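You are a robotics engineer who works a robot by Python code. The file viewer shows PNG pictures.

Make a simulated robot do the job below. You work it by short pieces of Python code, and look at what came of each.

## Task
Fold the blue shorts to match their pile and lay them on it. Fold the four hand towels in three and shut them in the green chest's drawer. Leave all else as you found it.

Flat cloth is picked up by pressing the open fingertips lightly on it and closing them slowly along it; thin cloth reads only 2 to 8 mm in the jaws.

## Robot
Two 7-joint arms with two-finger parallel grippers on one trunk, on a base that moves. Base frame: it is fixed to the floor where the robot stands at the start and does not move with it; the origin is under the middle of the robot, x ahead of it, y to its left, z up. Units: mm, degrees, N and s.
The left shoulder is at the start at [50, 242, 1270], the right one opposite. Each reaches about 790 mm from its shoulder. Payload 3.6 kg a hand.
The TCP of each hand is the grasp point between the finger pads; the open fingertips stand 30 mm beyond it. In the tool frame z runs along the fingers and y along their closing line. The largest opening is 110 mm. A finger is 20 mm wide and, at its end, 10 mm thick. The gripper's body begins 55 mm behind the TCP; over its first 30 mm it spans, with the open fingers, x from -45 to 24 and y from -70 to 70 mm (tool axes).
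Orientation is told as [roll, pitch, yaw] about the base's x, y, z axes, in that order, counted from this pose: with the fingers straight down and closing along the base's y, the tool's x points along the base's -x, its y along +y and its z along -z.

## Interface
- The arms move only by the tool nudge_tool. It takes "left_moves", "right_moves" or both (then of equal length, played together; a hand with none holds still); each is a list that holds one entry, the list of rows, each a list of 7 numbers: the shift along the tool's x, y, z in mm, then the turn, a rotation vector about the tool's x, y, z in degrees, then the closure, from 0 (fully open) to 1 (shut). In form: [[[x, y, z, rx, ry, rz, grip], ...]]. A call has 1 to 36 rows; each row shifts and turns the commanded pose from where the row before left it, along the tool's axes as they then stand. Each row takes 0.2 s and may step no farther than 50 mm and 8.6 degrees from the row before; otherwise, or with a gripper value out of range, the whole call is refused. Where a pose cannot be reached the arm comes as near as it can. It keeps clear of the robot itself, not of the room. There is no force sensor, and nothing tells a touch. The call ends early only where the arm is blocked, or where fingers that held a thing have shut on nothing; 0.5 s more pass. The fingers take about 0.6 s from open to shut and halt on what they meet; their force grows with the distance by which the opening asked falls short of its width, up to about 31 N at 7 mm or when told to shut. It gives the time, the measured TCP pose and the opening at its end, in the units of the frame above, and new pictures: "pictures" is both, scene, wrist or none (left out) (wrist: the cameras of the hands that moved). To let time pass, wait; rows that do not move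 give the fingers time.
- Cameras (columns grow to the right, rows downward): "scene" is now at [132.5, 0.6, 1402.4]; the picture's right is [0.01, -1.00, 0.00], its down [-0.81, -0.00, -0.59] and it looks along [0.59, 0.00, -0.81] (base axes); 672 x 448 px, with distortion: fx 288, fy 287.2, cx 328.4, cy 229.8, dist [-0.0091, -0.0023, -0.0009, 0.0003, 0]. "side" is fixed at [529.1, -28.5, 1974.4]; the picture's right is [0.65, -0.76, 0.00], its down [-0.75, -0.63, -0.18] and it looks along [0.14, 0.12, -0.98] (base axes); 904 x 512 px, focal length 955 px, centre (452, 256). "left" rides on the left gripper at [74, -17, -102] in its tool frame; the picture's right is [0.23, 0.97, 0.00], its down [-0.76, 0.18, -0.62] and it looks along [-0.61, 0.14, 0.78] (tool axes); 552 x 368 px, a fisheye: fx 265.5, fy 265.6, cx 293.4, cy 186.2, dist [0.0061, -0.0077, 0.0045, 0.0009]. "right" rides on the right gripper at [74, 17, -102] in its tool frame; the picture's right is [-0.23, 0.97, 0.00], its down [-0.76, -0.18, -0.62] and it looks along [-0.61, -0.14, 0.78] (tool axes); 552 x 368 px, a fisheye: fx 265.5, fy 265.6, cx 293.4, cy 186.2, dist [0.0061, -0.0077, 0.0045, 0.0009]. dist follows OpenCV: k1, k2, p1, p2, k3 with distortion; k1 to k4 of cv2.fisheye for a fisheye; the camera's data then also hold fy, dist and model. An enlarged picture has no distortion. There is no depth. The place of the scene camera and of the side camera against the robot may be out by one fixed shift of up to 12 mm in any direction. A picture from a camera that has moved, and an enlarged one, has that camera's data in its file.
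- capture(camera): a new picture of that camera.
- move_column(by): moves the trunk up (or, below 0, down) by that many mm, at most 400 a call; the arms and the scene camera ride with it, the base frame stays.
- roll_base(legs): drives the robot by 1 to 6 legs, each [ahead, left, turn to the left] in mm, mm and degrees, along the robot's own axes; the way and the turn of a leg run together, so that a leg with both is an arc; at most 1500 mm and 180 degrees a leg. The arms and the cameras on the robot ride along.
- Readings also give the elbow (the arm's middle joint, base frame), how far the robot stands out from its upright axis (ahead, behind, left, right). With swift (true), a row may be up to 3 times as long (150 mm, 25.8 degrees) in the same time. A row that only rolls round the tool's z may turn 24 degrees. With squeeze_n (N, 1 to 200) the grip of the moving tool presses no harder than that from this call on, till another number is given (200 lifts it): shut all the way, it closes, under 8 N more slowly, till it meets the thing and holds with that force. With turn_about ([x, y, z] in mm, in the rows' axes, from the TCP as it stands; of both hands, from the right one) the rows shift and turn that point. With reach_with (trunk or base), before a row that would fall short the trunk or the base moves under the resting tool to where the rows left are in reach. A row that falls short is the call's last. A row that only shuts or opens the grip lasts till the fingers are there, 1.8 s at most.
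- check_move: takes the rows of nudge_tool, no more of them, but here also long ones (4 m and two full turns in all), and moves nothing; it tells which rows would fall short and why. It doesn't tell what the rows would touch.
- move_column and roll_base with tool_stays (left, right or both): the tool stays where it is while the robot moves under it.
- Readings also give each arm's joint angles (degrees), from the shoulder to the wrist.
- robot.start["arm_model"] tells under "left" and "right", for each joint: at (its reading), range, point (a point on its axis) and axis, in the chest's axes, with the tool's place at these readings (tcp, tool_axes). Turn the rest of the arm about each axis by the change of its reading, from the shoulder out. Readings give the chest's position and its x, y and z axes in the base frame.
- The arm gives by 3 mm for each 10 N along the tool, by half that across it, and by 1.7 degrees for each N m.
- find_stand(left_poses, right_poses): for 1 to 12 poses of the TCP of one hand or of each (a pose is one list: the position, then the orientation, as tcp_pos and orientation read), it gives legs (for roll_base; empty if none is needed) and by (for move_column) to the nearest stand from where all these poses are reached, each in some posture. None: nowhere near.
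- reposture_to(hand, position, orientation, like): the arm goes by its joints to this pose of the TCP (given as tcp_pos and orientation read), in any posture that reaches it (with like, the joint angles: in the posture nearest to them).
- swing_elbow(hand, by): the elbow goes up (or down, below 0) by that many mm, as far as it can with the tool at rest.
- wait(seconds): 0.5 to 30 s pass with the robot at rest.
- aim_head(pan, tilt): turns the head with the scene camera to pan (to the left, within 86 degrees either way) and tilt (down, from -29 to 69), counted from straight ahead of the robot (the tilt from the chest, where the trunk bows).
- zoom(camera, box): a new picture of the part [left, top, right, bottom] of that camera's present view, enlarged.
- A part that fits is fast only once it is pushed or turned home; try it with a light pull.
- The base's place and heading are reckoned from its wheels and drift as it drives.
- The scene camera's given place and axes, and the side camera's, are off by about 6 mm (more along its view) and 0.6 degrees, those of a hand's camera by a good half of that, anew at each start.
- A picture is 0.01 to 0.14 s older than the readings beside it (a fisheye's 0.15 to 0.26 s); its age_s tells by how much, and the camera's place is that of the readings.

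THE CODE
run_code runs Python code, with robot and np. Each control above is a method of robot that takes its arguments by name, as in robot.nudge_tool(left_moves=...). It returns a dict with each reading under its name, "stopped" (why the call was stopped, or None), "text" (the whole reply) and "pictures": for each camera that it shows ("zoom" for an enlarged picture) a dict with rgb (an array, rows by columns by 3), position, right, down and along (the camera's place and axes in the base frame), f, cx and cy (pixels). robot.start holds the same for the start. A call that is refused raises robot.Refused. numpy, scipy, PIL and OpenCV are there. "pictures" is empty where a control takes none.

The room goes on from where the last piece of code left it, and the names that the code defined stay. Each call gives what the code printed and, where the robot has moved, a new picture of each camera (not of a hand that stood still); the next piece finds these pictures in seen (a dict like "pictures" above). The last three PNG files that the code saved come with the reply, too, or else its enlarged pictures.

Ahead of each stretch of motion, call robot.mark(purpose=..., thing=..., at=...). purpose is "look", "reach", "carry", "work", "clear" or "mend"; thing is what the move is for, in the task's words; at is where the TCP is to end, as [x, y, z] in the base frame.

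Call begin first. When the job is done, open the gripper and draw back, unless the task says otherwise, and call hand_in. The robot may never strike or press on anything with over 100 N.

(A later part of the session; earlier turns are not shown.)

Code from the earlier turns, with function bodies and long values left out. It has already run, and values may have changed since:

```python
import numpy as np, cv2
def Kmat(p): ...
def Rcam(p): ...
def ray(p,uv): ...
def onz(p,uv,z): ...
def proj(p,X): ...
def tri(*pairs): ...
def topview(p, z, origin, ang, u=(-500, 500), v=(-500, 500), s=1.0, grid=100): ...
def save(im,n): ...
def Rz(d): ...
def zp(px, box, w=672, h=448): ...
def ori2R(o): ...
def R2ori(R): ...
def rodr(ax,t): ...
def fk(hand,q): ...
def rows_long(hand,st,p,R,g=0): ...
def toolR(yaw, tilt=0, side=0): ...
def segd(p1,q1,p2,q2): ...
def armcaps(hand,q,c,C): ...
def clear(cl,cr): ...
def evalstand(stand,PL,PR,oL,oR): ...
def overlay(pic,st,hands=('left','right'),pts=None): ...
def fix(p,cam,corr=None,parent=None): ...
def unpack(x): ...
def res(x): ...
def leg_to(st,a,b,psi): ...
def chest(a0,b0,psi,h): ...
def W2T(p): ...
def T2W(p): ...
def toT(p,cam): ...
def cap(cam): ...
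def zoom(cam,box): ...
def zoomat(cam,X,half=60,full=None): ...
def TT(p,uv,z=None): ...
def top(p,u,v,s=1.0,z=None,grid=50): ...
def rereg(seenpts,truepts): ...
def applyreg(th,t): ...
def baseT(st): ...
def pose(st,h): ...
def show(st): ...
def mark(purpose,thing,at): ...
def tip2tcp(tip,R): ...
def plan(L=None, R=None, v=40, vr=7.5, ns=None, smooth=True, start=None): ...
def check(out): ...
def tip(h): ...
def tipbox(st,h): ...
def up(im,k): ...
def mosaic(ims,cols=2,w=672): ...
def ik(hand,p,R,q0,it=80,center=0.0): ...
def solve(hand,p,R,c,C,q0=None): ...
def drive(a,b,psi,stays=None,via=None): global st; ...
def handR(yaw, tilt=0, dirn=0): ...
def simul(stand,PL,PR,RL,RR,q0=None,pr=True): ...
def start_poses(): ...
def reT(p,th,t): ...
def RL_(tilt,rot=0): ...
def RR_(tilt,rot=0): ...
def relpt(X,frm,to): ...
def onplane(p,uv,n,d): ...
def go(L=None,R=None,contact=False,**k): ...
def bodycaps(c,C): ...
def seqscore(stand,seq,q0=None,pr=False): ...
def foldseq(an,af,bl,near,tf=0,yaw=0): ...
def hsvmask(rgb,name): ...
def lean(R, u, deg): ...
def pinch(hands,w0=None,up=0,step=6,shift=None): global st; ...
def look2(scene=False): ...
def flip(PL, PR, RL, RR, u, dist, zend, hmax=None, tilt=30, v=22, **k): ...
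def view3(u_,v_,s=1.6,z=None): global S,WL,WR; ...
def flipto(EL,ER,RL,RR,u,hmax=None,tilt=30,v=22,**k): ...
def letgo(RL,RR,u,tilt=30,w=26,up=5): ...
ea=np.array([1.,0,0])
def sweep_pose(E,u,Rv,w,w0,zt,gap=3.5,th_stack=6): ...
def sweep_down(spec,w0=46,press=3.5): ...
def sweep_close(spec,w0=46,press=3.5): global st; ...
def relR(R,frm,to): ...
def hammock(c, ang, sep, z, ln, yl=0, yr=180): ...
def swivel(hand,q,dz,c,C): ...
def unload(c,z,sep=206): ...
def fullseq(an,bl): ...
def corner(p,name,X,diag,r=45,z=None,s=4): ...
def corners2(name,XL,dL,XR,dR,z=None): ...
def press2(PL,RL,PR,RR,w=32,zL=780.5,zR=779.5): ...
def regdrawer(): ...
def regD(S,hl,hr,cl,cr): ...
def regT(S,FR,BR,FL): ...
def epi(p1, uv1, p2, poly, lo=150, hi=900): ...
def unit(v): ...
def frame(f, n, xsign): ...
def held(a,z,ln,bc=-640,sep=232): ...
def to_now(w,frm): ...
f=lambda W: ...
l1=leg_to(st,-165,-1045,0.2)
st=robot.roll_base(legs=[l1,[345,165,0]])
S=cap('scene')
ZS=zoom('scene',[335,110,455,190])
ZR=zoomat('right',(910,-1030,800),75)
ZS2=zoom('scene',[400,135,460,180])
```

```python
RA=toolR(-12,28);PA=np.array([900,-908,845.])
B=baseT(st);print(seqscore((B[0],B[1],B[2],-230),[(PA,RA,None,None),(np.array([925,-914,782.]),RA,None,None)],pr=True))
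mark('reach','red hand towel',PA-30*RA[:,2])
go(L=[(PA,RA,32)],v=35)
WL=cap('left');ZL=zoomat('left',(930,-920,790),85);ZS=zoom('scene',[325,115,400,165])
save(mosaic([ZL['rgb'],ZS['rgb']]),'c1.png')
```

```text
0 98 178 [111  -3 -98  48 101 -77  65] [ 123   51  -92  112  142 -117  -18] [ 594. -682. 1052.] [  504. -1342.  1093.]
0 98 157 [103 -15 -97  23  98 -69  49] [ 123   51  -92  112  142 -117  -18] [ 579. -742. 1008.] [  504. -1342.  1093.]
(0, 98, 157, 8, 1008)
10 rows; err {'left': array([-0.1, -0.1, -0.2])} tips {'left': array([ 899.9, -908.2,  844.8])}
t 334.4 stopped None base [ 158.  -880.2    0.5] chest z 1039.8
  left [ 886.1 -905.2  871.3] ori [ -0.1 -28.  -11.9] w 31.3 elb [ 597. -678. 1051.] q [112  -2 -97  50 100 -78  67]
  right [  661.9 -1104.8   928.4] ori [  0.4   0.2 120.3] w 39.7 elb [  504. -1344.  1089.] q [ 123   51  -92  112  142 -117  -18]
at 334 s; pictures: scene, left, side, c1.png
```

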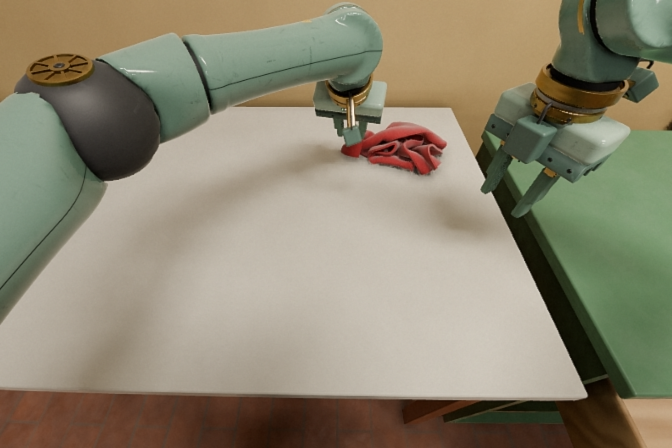

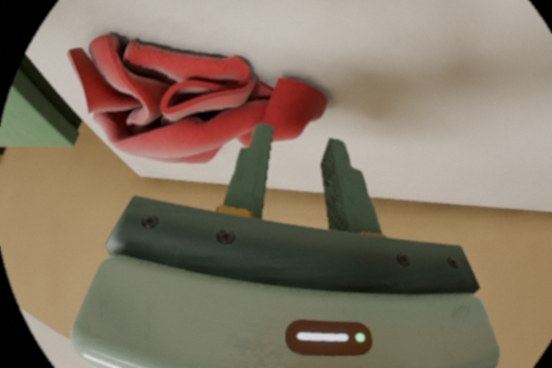

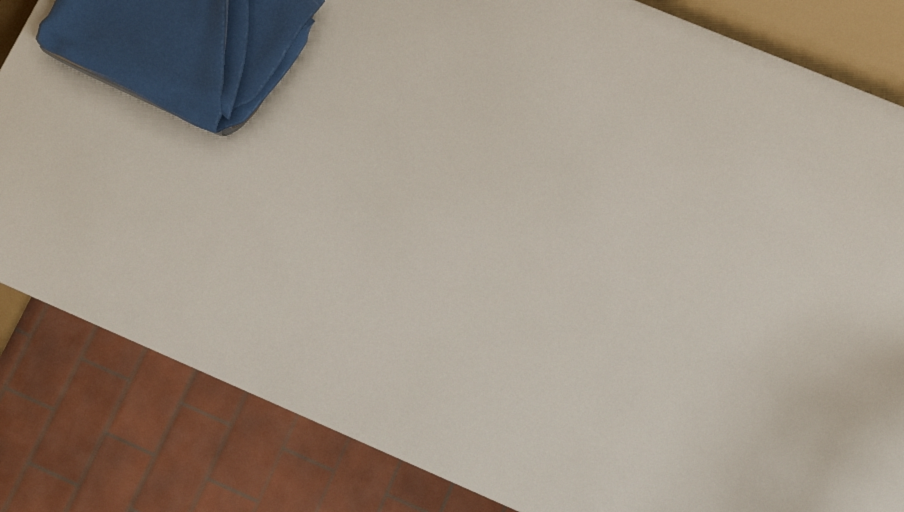

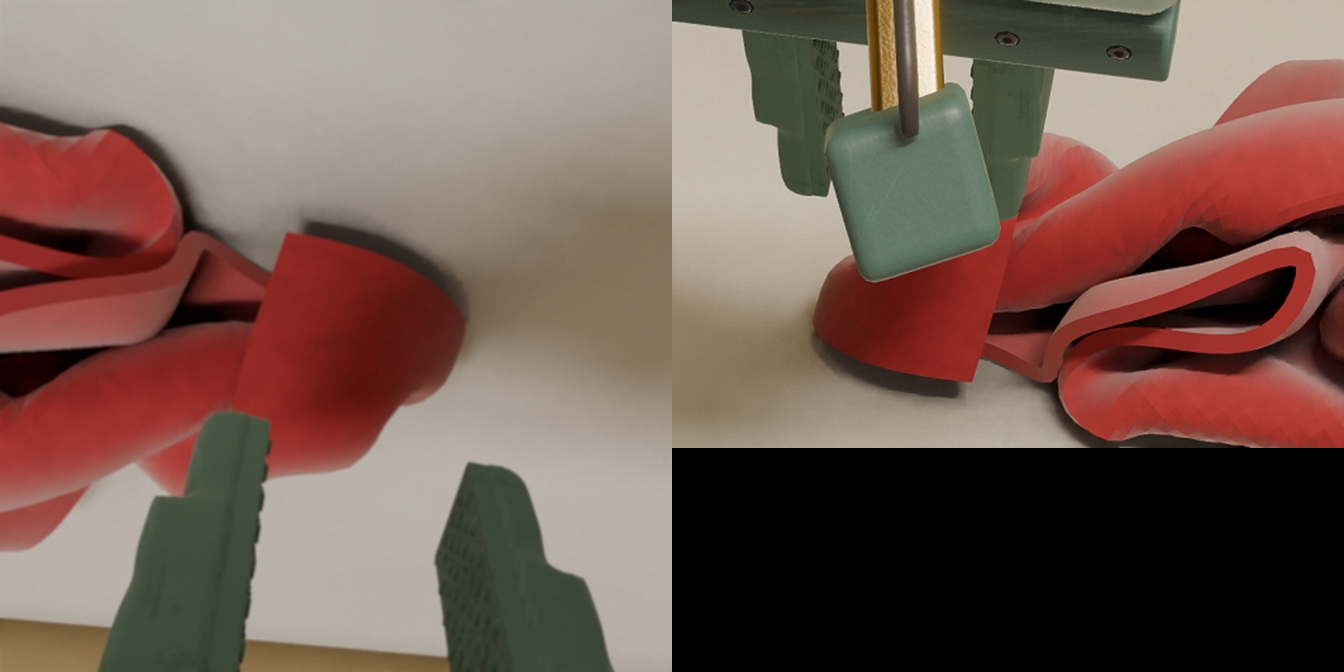

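```python
ZR=zoomat('right',(925,-925,795),36)
k=ZL['rgb'].shape[1]/672
im=np.ascontiguousarray(up(ZR['rgb'],2))
for n,uv in (('A',(287,233)),('edge',(237,405)),('left',(465,320)),('mid',(385,255))):
    r_=ray(ZL,[np.array(uv)*k])[0]
    pts=np.array([ZL['position']+r_*(z-ZL['position'][2])/r_[2] for z in (780,790,800,810,820,830)])
    print(n,pts.round().tolist())
    for q in proj(ZR,pts)*2: cv2.drawMarker(im,tuple(np.round(q).astype(int)),(0,0,255),cv2.MARKER_CROSS,11,1)
save(im,'c1.png')
```

```text
A [[905.0, -931.0, 780.0], [896.0, -929.0, 790.0], [887.0, -927.0, 800.0], [878.0, -925.0, 810.0], [869.0, -923.0, 820.0], [859.0, -921.0, 830.0]]
edge [[962.0, -947.0, 780.0], [949.0, -944.0, 790.0], [936.0, -941.0, 800.0], [923.0, -938.0, 810.0], [909.0, -935.0, 820.0], [896.0, -932.0, 830.0]]
left [[925.0, -893.0, 780.0], [915.0, -894.0, 790.0], [904.0, -894.0, 800.0], [894.0, -895.0, 810.0], [883.0, -895.0, 820.0], [873.0, -896.0, 830.0]]
mid [[909.0, -911.0, 780.0], [900.0, -910.0, 790.0], [890.0, -910.0, 800.0], [881.0, -909.0, 810.0], [871.0, -908.0, 820.0], [862.0, -908.0, 830.0]]
at 334 s; pictures: c1.png
```

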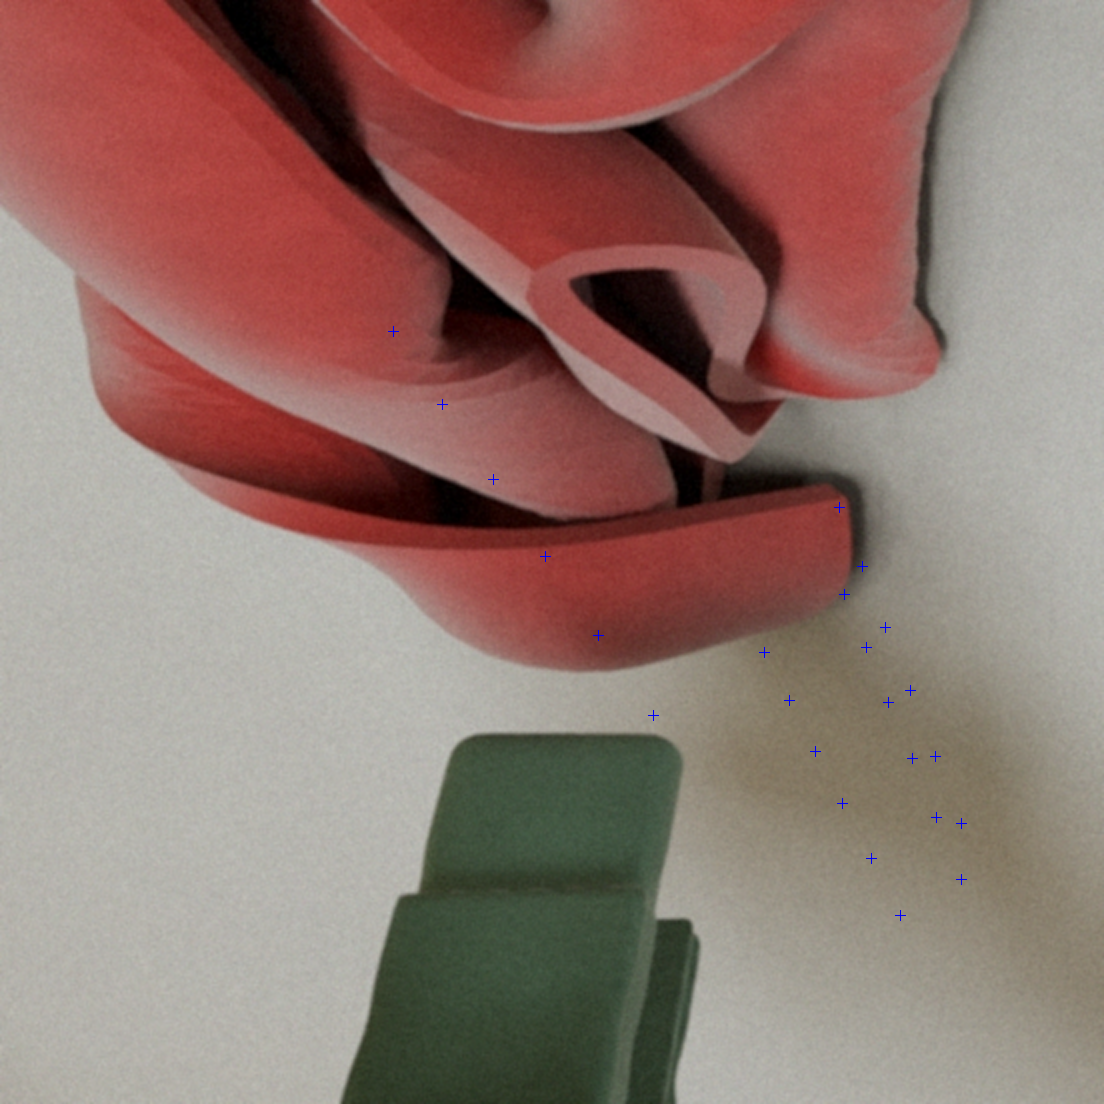

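```python
RA=toolR(-20,28);d=np.array([0.34,0.94,0])
mark('reach','red hand towel',np.array([917,-915,786])-30*RA[:,2])
go(L=[(np.array([898,-908,822.]),RA,30),(np.array([917,-915,786.]),RA,30)],v=[14,9],contact=True)
ZL=zoom('left',[200,50,390,177]);ZR=zoomat('right',(915,-925,795),36)
save(mosaic([ZL['rgb'],ZR['rgb']]),'c1.png')
```

```text
7 rows; err {'left': array([ 0.6, -0.8,  0. ])} tips {'left': array([ 917.5, -915.8,  786. ])}
t 336.7 stopped None base [ 158.1 -880.2    0.5] chest z 1039.8
  left [ 904.3 -911.   812.5] ori [  0.  -27.8 -20.1] w 30.1 elb [ 593. -704. 1009.] q [104  -7 -94  37  97 -70  47]
  right [  661.9 -1104.6   928.5] ori [  0.4   0.2 120.3] w 39.7 elb [  504. -1344.  1089.] q [ 123   51  -92  112  142 -117  -18]
at 337 s; pictures: scene, left, side, c1.png
```

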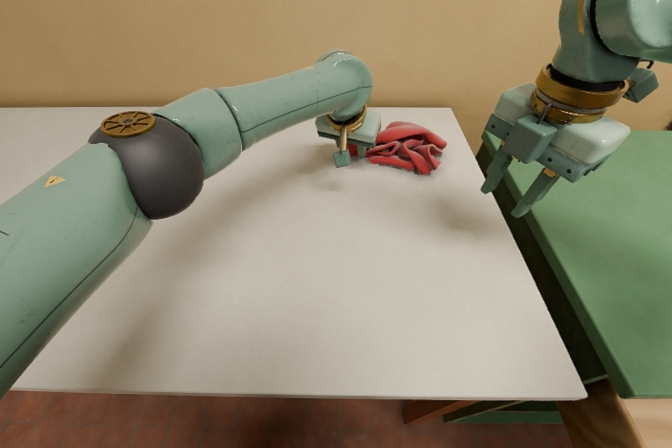

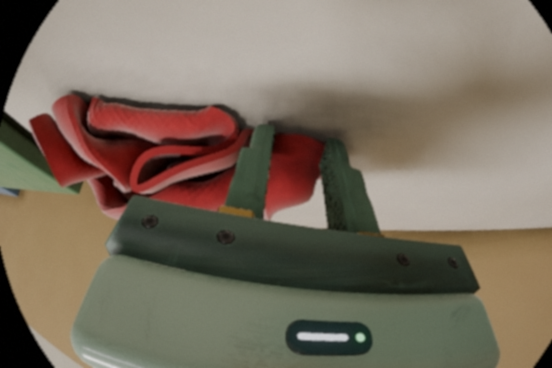

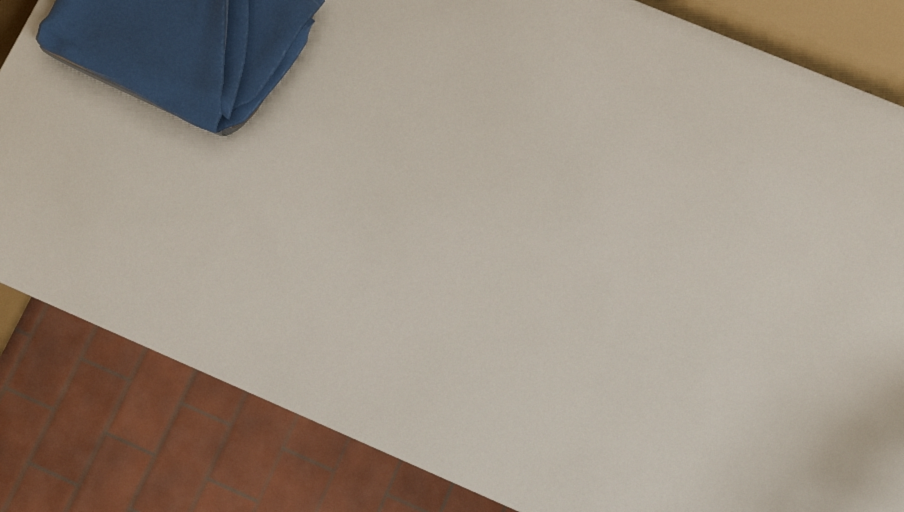

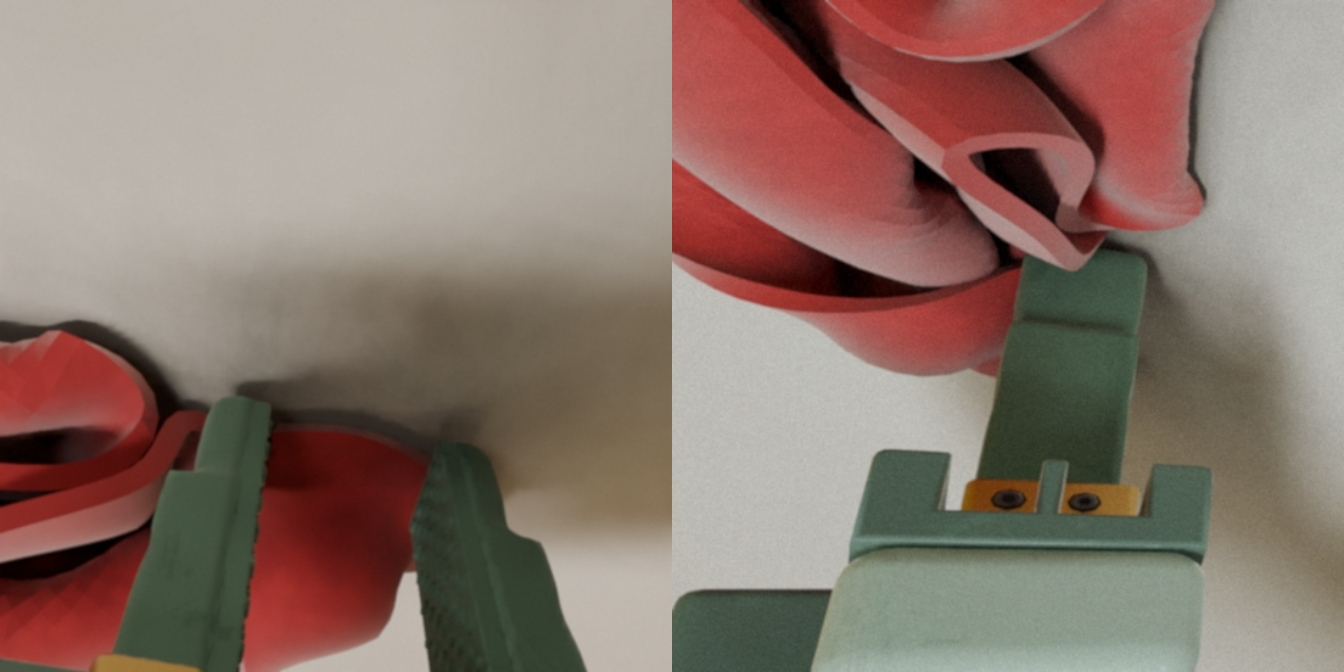

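```python
m=np.array([0.94,-0.34,0])
mark('work','red hand towel',np.array([922,-913,785])-30*RA[:,2])
pinch(['left'],shift=d*4+m*4,up=-1,step=4)
ZL=zoom('left',[200,70,390,197]);ZR=zoomat('right',(915,-925,795),36)
save(mosaic([ZL['rgb'],ZR['rgb']]),'c1.png')
```

```text
press {'left': array([ 0.5, -0.6, -0.6])} w {'left': 4.0} tips {'left': array([ 922.1, -912.9,  785.6])} None
at 338 s; pictures: scene, left, side, c1.png
```

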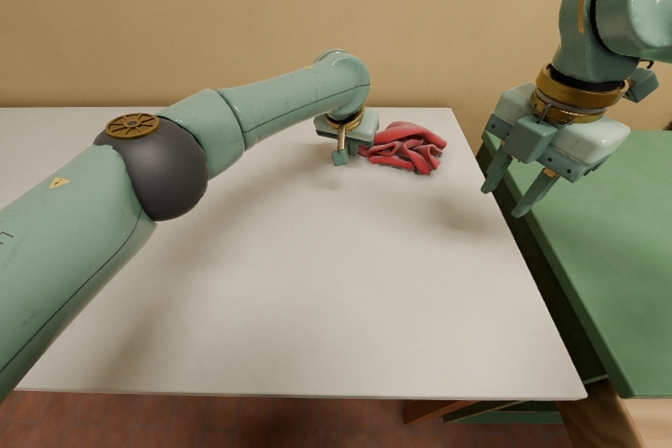

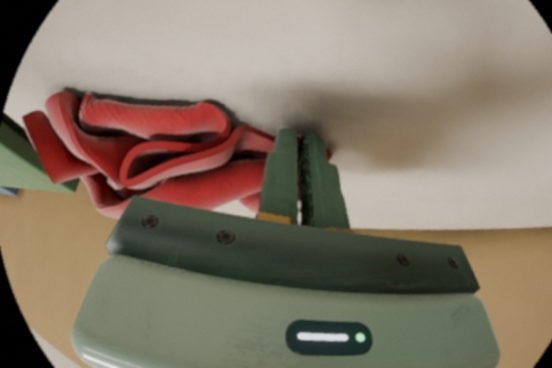

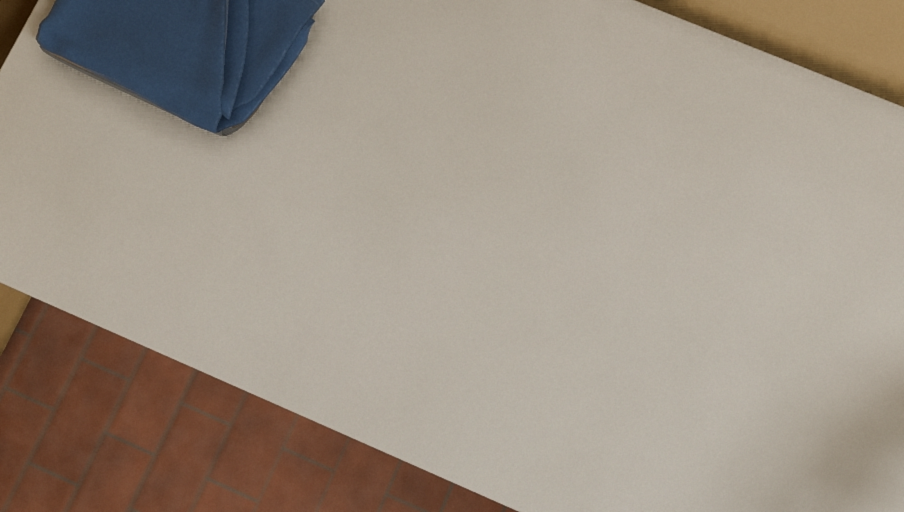

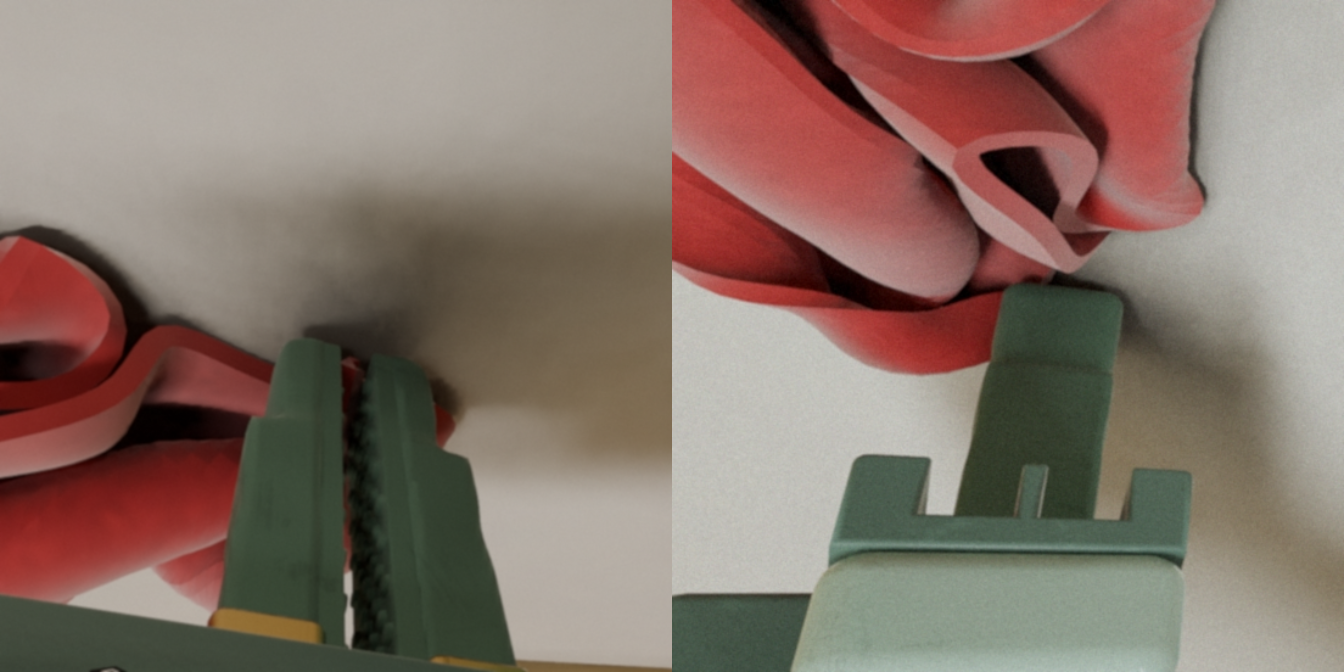

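```python
mark('work','red hand towel',(880,-895,900))
go(L=[(np.array([915,-909,812.]),RA,0),(np.array([895,-900,875.]),toolR(-25,32),0)],v=[10,16])
ZL=zoom('left',[200,70,390,197]);ZR=zoomat('right',tip('left')-[0,0,20],55);ZS=zoomat('scene',tip('left')-[0,0,20],50)
save(mosaic([ZL['rgb'],ZR['rgb']]),'c1.png');save(ZS['rgb'],'c2.png')
```

```text
8 rows; err {'left': array([-0.4,  0.5,  0.3])} tips {'left': array([ 894.7, -899.4,  875.2])}
t 340.4 stopped None base [ 158.  -880.2    0.5] chest z 1039.8
  left [ 880.2 -892.8  900.7] ori [  0.3 -31.9 -25. ] w 4.0 elb [ 599. -631. 1062.] q [114   6 -94  62  99 -74  55]
  right [  661.9 -1104.9   928.3] ori [  0.4   0.2 120.3] w 39.7 elb [  504. -1344.  1089.] q [ 123   51  -92  112  142 -117  -18]
at 341 s; pictures: scene, left, side, c1.png, c2.png
```

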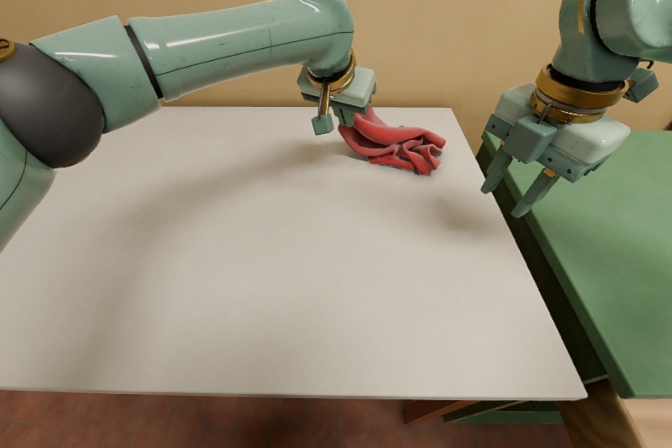

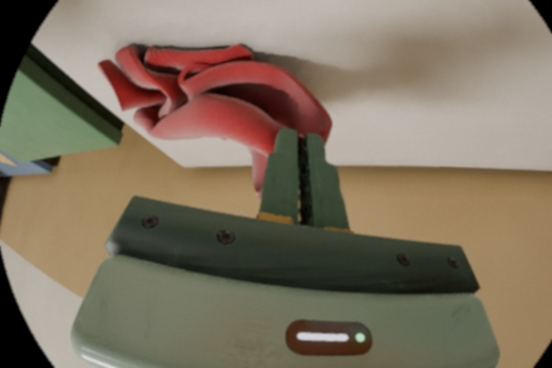

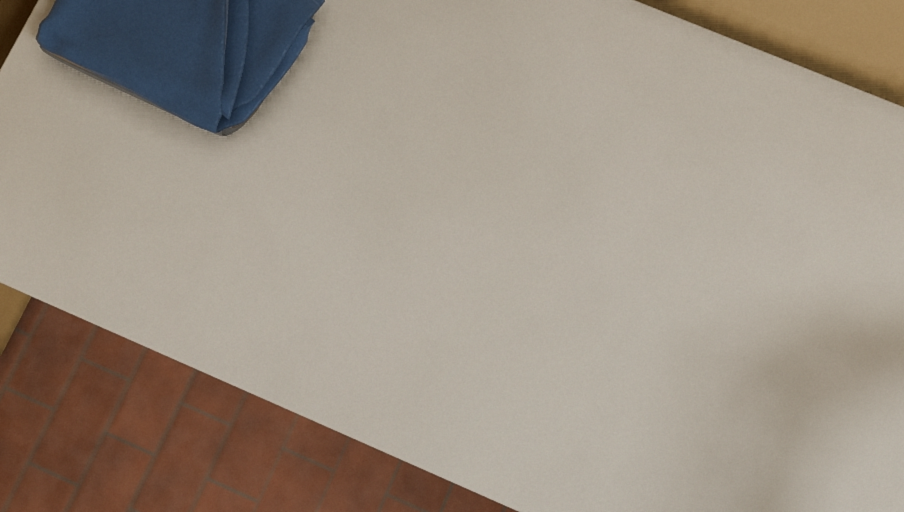

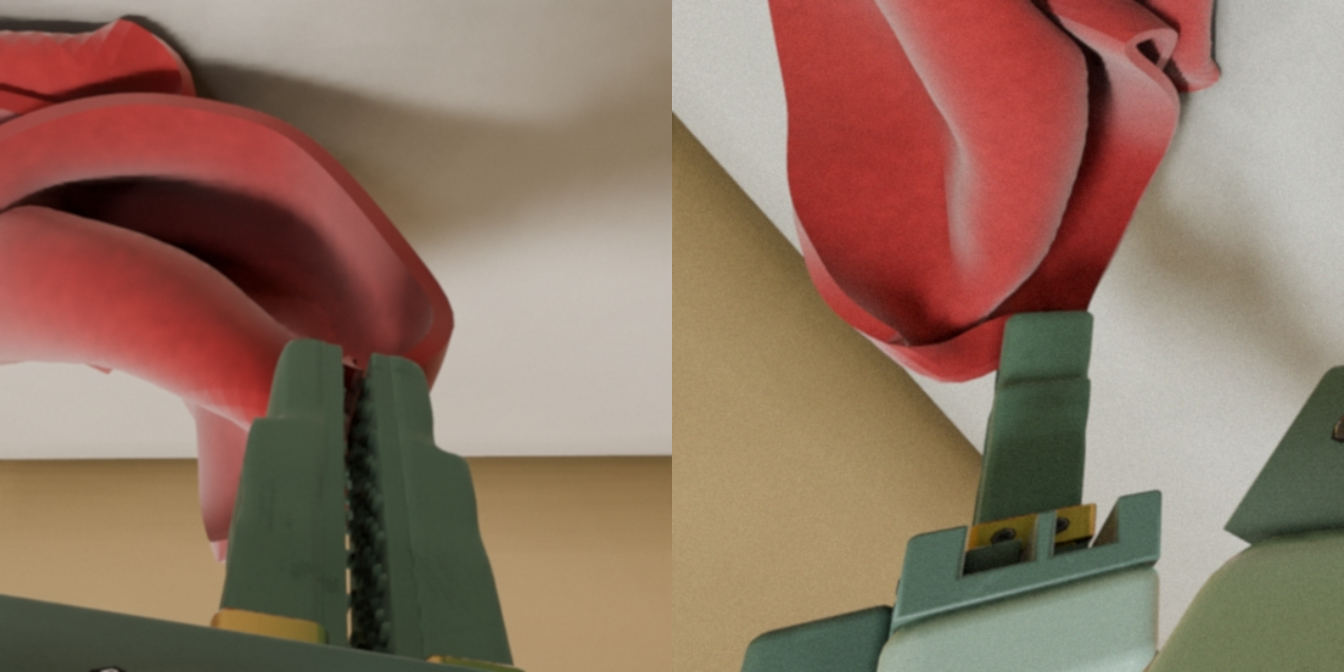

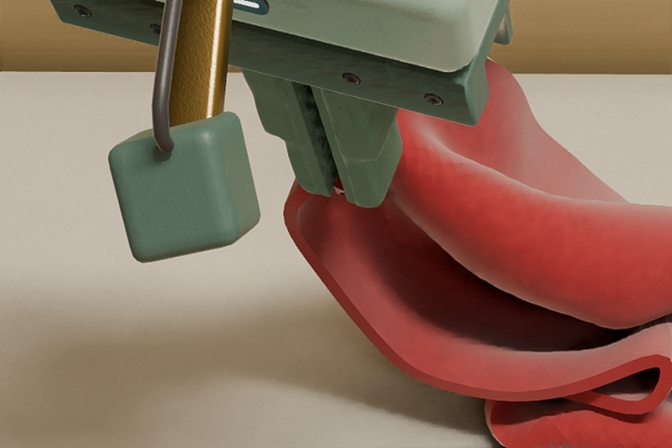

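```python
Wl=[(np.array([870,-890,1000.]),lean(toolR(-48),Rz(-18)@ea,42),0),(np.array([820,-850,1150.]),lean(toolR(-75),Rz(-8)@ea,55),0),(np.array([770,-810,1258.]),lean(toolR(-90),ea,62),0)]
B=baseT(st);print(seqscore((B[0],B[1],B[2],-230),[(p,R,None,None) for p,R,w in Wl],pr=True))
mark('work','red hand towel',(745,-810,1272))
go(L=Wl,v=[22,24,20])
S=cap('scene');ZS=zoom('scene',[170,0,440,220]);save(up(ZS['rgb'],1.6),'c1.png')
```

```text
0 90 184 [125  12 -92  77  97 -79  44] [ 123   51  -92  112  142 -117  -18] [ 581. -599. 1128.] [  503. -1342.  1093.]
0 90 139 [141  19 -89  89  99 -92  27] [ 123   51  -92  112  142 -117  -18] [ 538. -564. 1205.] [  503. -1342.  1093.]
0 90 126 [ 154   21  -87   89  108 -105   11] [ 123   51  -92  112  142 -117  -18] [ 493. -554. 1255.] [  503. -1342.  1093.]
(0, 90, 126, 16, 1093)
20 rows; err {'left': array([-0.5,  2.2,  0.1])} tips {'left': array([ 769.5, -807.9, 1258.1])}
t 345.0 stopped None base [ 158.  -880.2    0.5] chest z 1042.3
  left [ 743.  -807.8 1272.2] ori [ 62.   -0.1 -90. ] w 3.7 elb [ 494. -551. 1254.] q [ 154   21  -86   90  109 -106   12]
  right [  661.7 -1104.5   928.6] ori [  0.4   0.3 120.3] w 39.7 elb [  503. -1344.  1090.] q [ 122   50  -92  112  141 -117  -19]
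at 345 s; pictures: scene, left, side, c1.png
```

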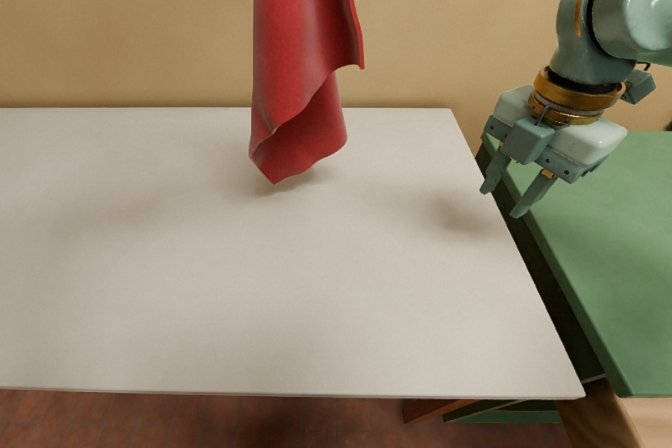

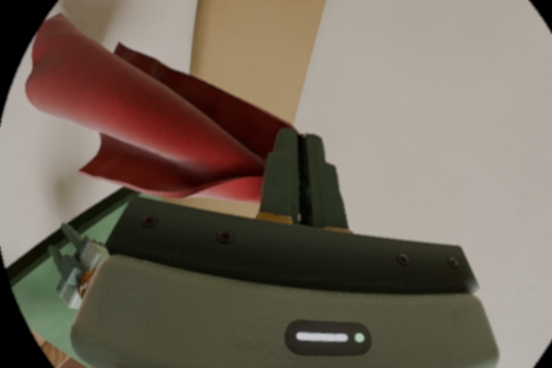

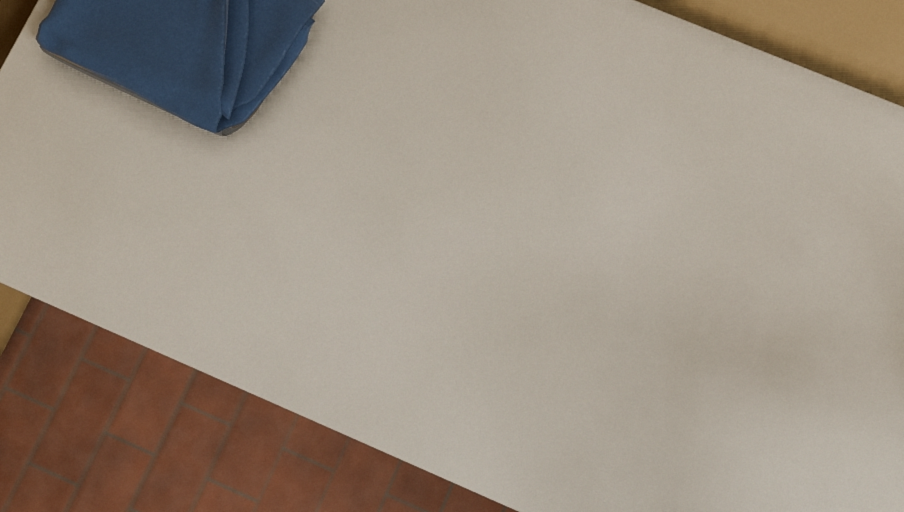

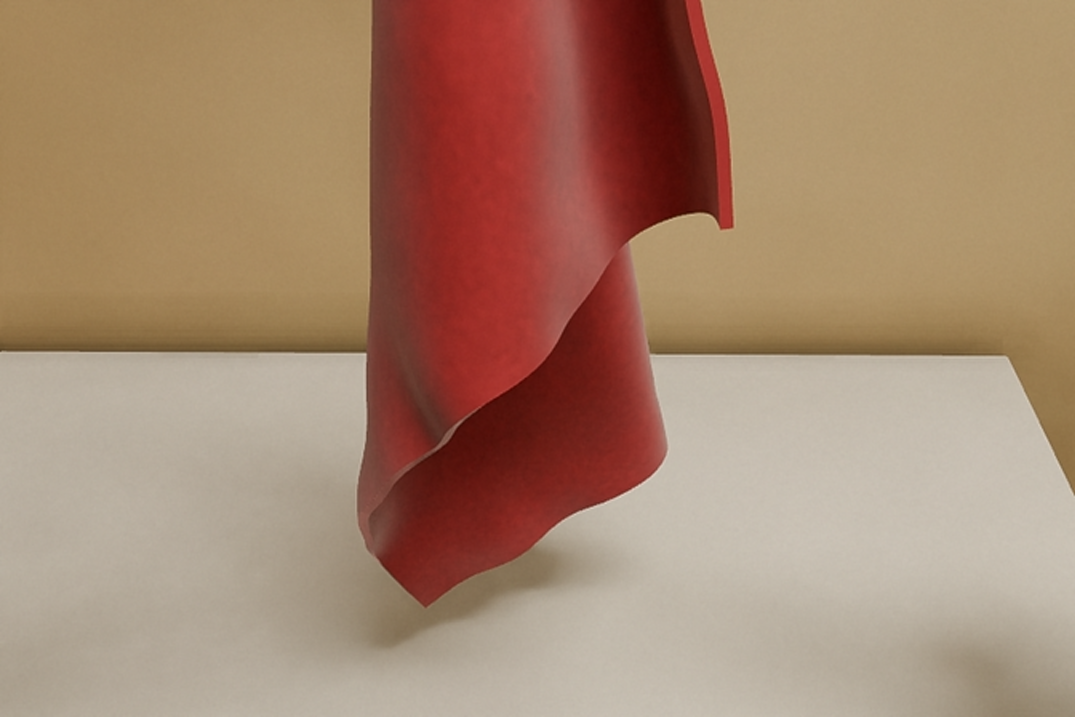

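```python
WL=cap('left');ZS=zoom('scene',[300,0,420,110]);ZL=zoom('left',[55,95,215,215])
save(mosaic([ZS['rgb'],ZL['rgb']]),'c1.png');print(ZS['rgb'].shape,ZL['rgb'].shape)
S=cap('scene');X,e_=tri((S,(362,68.5)),(WL,(80,171)));print(X,e_,np.linalg.norm(X-tip('left')))
```

```text
(448, 672, 3) (552, 552, 3)
[ 710.2 -903.8 1048.5] [0.4, 0.4] 238.063576734694
at 349 s; pictures: c1.png
```

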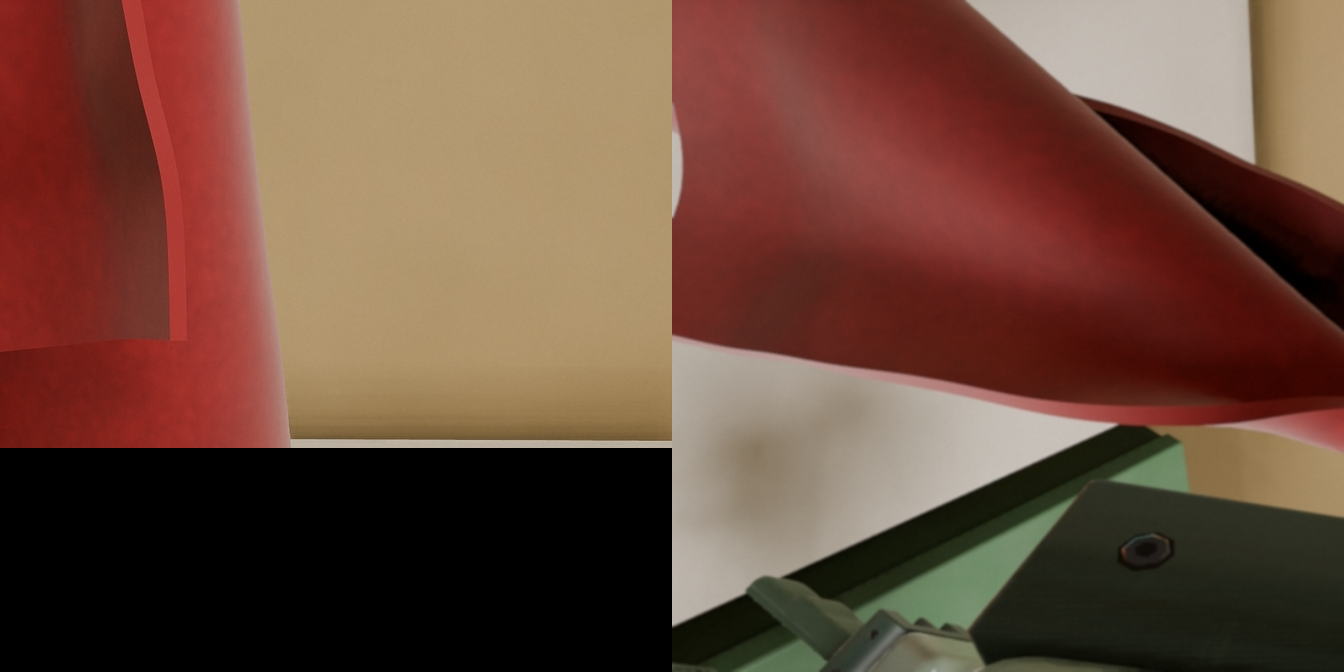

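```python
S=cap('scene');WL=cap('left');ZS=zoom('scene',[170,0,440,220])
save(mosaic([ZS['rgb'],WL['rgb']]),'c1.png')
import time
S2=cap('scene');print(np.abs(S2['rgb'].astype(int)-S['rgb']).max(2).clip(0,255).__gt__(40).sum())
```

```text
446
at 353 s; pictures: c1.png
```

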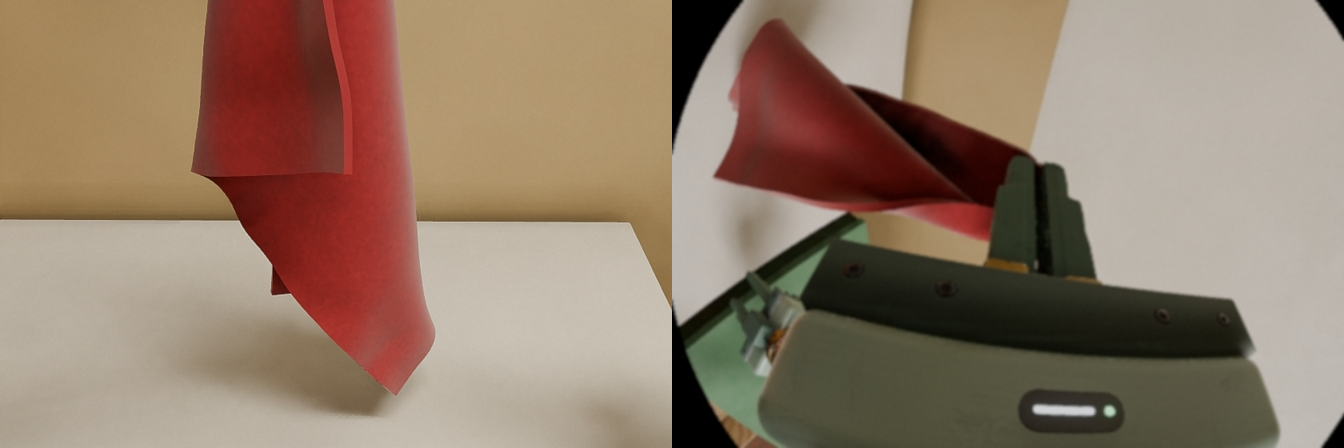

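```python
def moving(cam='scene'):
    A=cap(cam);time.sleep(0.5);B_=cap(cam);return int((np.abs(A['rgb'].astype(int)-B_['rgb']).max(2)>40).sum())
print(moving())
S=cap('scene');WL=cap('left');ZS=zoom('scene',[170,0,440,220])
save(mosaic([ZS['rgb'],WL['rgb']]),'c1.png')
```

```text
0
at 354 s; pictures: c1.png
```

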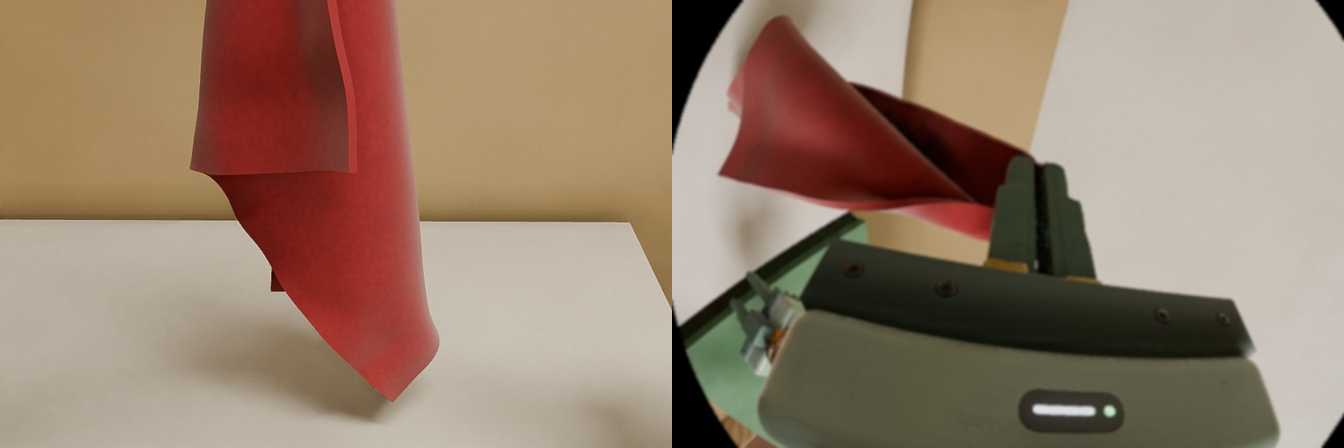

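```python
k=552/672;wl=lambda x,y:((x-672)*k,y*k)
C,e_=tri((ZS,(353,171)),(WL,wl(720,175)));print(C,e_,np.linalg.norm(C-tip('left')))
poly=[wl(*p) for p in [(720,175),(735,150),(741,115),(742,80),(755,40),(778,16)]]
LE=[epi(ZS,uv,WL,poly) for uv in [(335,172),(315,173),(290,173),(260,172),(225,172),(191,169)]]
for x in LE: print(x)
poly2=[wl(*p) for p in [(720,175),(770,186),(830,203),(880,207),(920,201),(990,205)]]
for uv in [(353,140),(351,100),(343,55),(331,5)]: print('short',epi(ZS,uv,WL,poly2))
```

```text
[ 675.8 -853.7 1048.8] [0.0, 0.0] 233.80558957398276
(array([ 695.5, -843.1, 1039.2]), np.float64(0.2))
(array([ 701.5, -831.9, 1035.8]), np.float64(0.3))
(array([ 707.9, -817.5, 1032.7]), np.float64(0.1))
(array([ 711.8, -800.5, 1031.3]), np.float64(0.3))
(array([ 721.2, -778.7, 1026.8]), np.float64(0.2))
(array([ 751.1, -749.7, 1014.5]), np.float64(0.9))
short (array([ 682.6, -853.9, 1060.2]), np.float64(0.3))
short (array([ 689.2, -853.2, 1074.9]), np.float64(0.3))
short (array([ 693.4, -850.2, 1091.3]), np.float64(0.2))
short (array([ 695.6, -845.9, 1108.7]), np.float64(0.4))
at 354 s; pictures: none, as the robot has not moved
```

```python
s_=unit(np.array([0.40,0.06,0.91]));hh,pp=np.radians(47),np.radians(20)
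f_=np.array([np.cos(hh)*np.cos(pp),np.sin(hh)*np.cos(pp),-np.sin(pp)])
n_=unit(np.cross(s_,f_));RG=frame(f_,n_,-s_);print(RG.round(2),R2ori(RG))
G=np.array([705,-838,1056.]);PG=G-f_*66
Wr=[(np.array([655,-1010,1000.]),toolR(85,36),40),(PG-f_*25,RG,40),(PG,RG,40)]
B=baseT(st);pl,Rl=tip('left'),pose(st,'left')[1]
print(seqscore((B[0],B[1],B[2],-230),[(pl,Rl,p,R) for p,R,w in Wr]+[(pl,Rl,G,RG)],pr=True))
```

```text
[[-0.4 -0.7  0.6]
 [-0.1  0.7  0.7]
 [-0.9  0.2 -0.3]] [ 34.8 -65.4   9.6]
0 225 127 [ 153   21  -86   89  108 -105   11] [123  56 -82 112 147 -87  -1] [ 493. -552. 1254.] [  480. -1362.  1093.]
0 122 42 [ 153   21  -86   89  108 -105   11] [135  50 -87 140  73 -56  99] [ 493. -552. 1254.] [  487. -1340.  1141.]
0 109 42 [ 153   21  -86   89  108 -105   11] [133  46 -88 137  69 -57 100] [ 493. -552. 1254.] [  505. -1323.  1138.]
0 87 42 [ 153   21  -86   89  108 -105   11] [127  36 -90 127  61 -56 101] [ 493. -552. 1254.] [  545. -1278.  1125.]
(0, 87, 42, 4, 1093)
at 354 s; pictures: none, as the robot has not moved
```

```python
Wr=[(np.array([660,-1005,1005.]),toolR(85,36),40),(PG+[-4,-30,0],RG,40),(PG,RG,40)]
mark('reach','red hand towel',PG-30*f_)
go(R=Wr,v=[35,30,16])
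print(moving())
S=cap('scene');WR=cap('right');WL=cap('left');ZR=zoom('right',[170,30,410,190]);ZS=zoom('scene',[240,0,420,120])
save(mosaic([ZR['rgb'],ZS['rgb']]),'c1.png')
```

```text
17 rows; err {'right': array([ 0.2, -0.3,  0.3])} tips {'right': array([ 662.8, -883.6, 1078.8])}
t 357.6 stopped None base [ 158.  -880.2    0.5] chest z 1039.3
  left [ 743.3 -808.5 1271.6] ori [ 62.   -0.2 -90. ] w 3.7 elb [ 491. -552. 1255.] q [ 155   21  -88   89  109 -105   11]
  right [ 643.7 -904.2 1089.1] ori [ 34.7 -65.2   9.9] w 39.7 elb [  512. -1322.  1126.] q [130  45 -84 137  72 -60  99]
496
at 358 s; pictures: scene, right, side, c1.png
```

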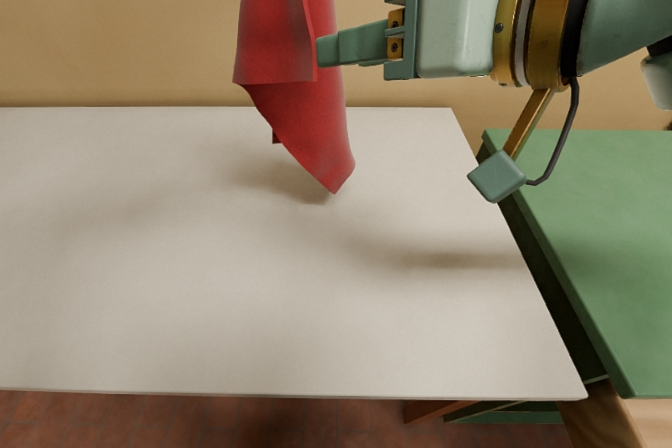

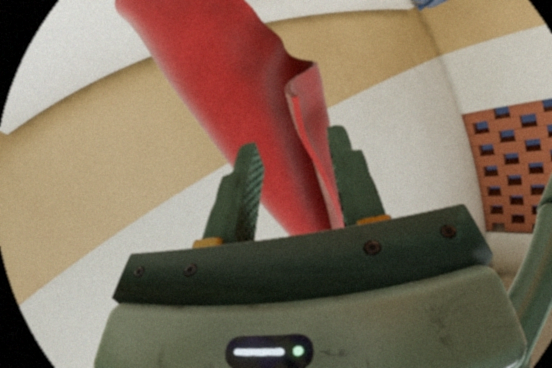

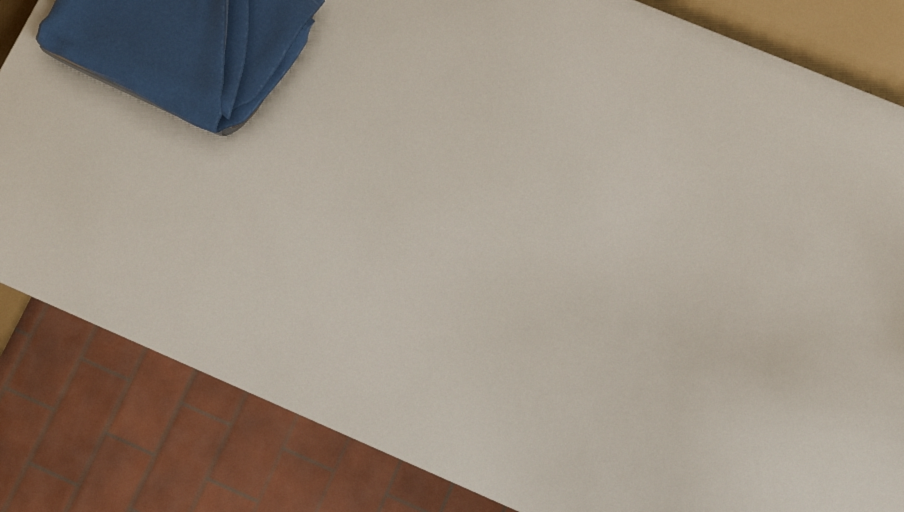

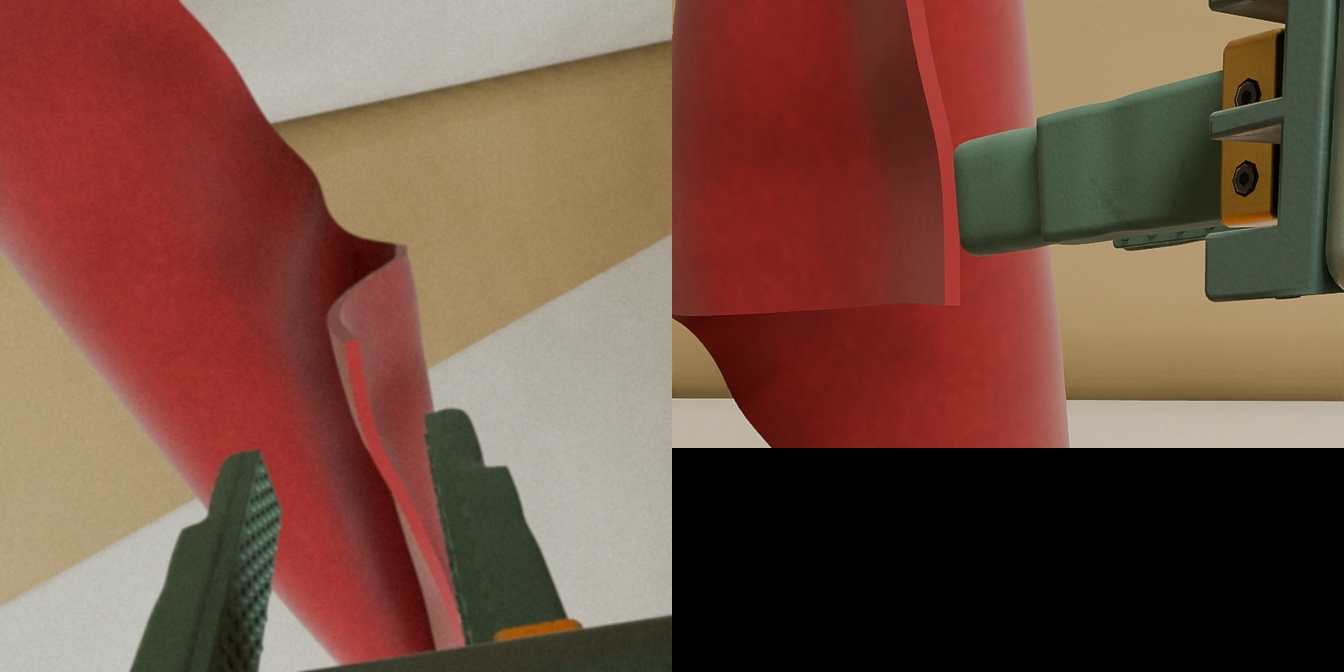

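```python
print(moving())
ZR=zoom('right',[220,40,370,190]);ZS=zoom('scene',[270,20,360,110]);WR=cap('right');S=cap('scene')
def redpts(p,pts,k): 
    im=np.ascontiguousarray(up(p['rgb'],k))
    for q in proj(p,pts)*k: cv2.drawMarker(im,tuple(np.round(q).astype(int)),(0,255,255),cv2.MARKER_CROSS,11,1)
    return im
save(mosaic([redpts(ZR,[C,G,tip('right')],1),redpts(ZS,[C,G,tip('right')],1)],w=672),'c1.png');print(ZR['rgb'].shape,ZS['rgb'].shape)
```

```text
0
(552, 552, 3) (448, 672, 3)
at 358 s; pictures: c1.png
```

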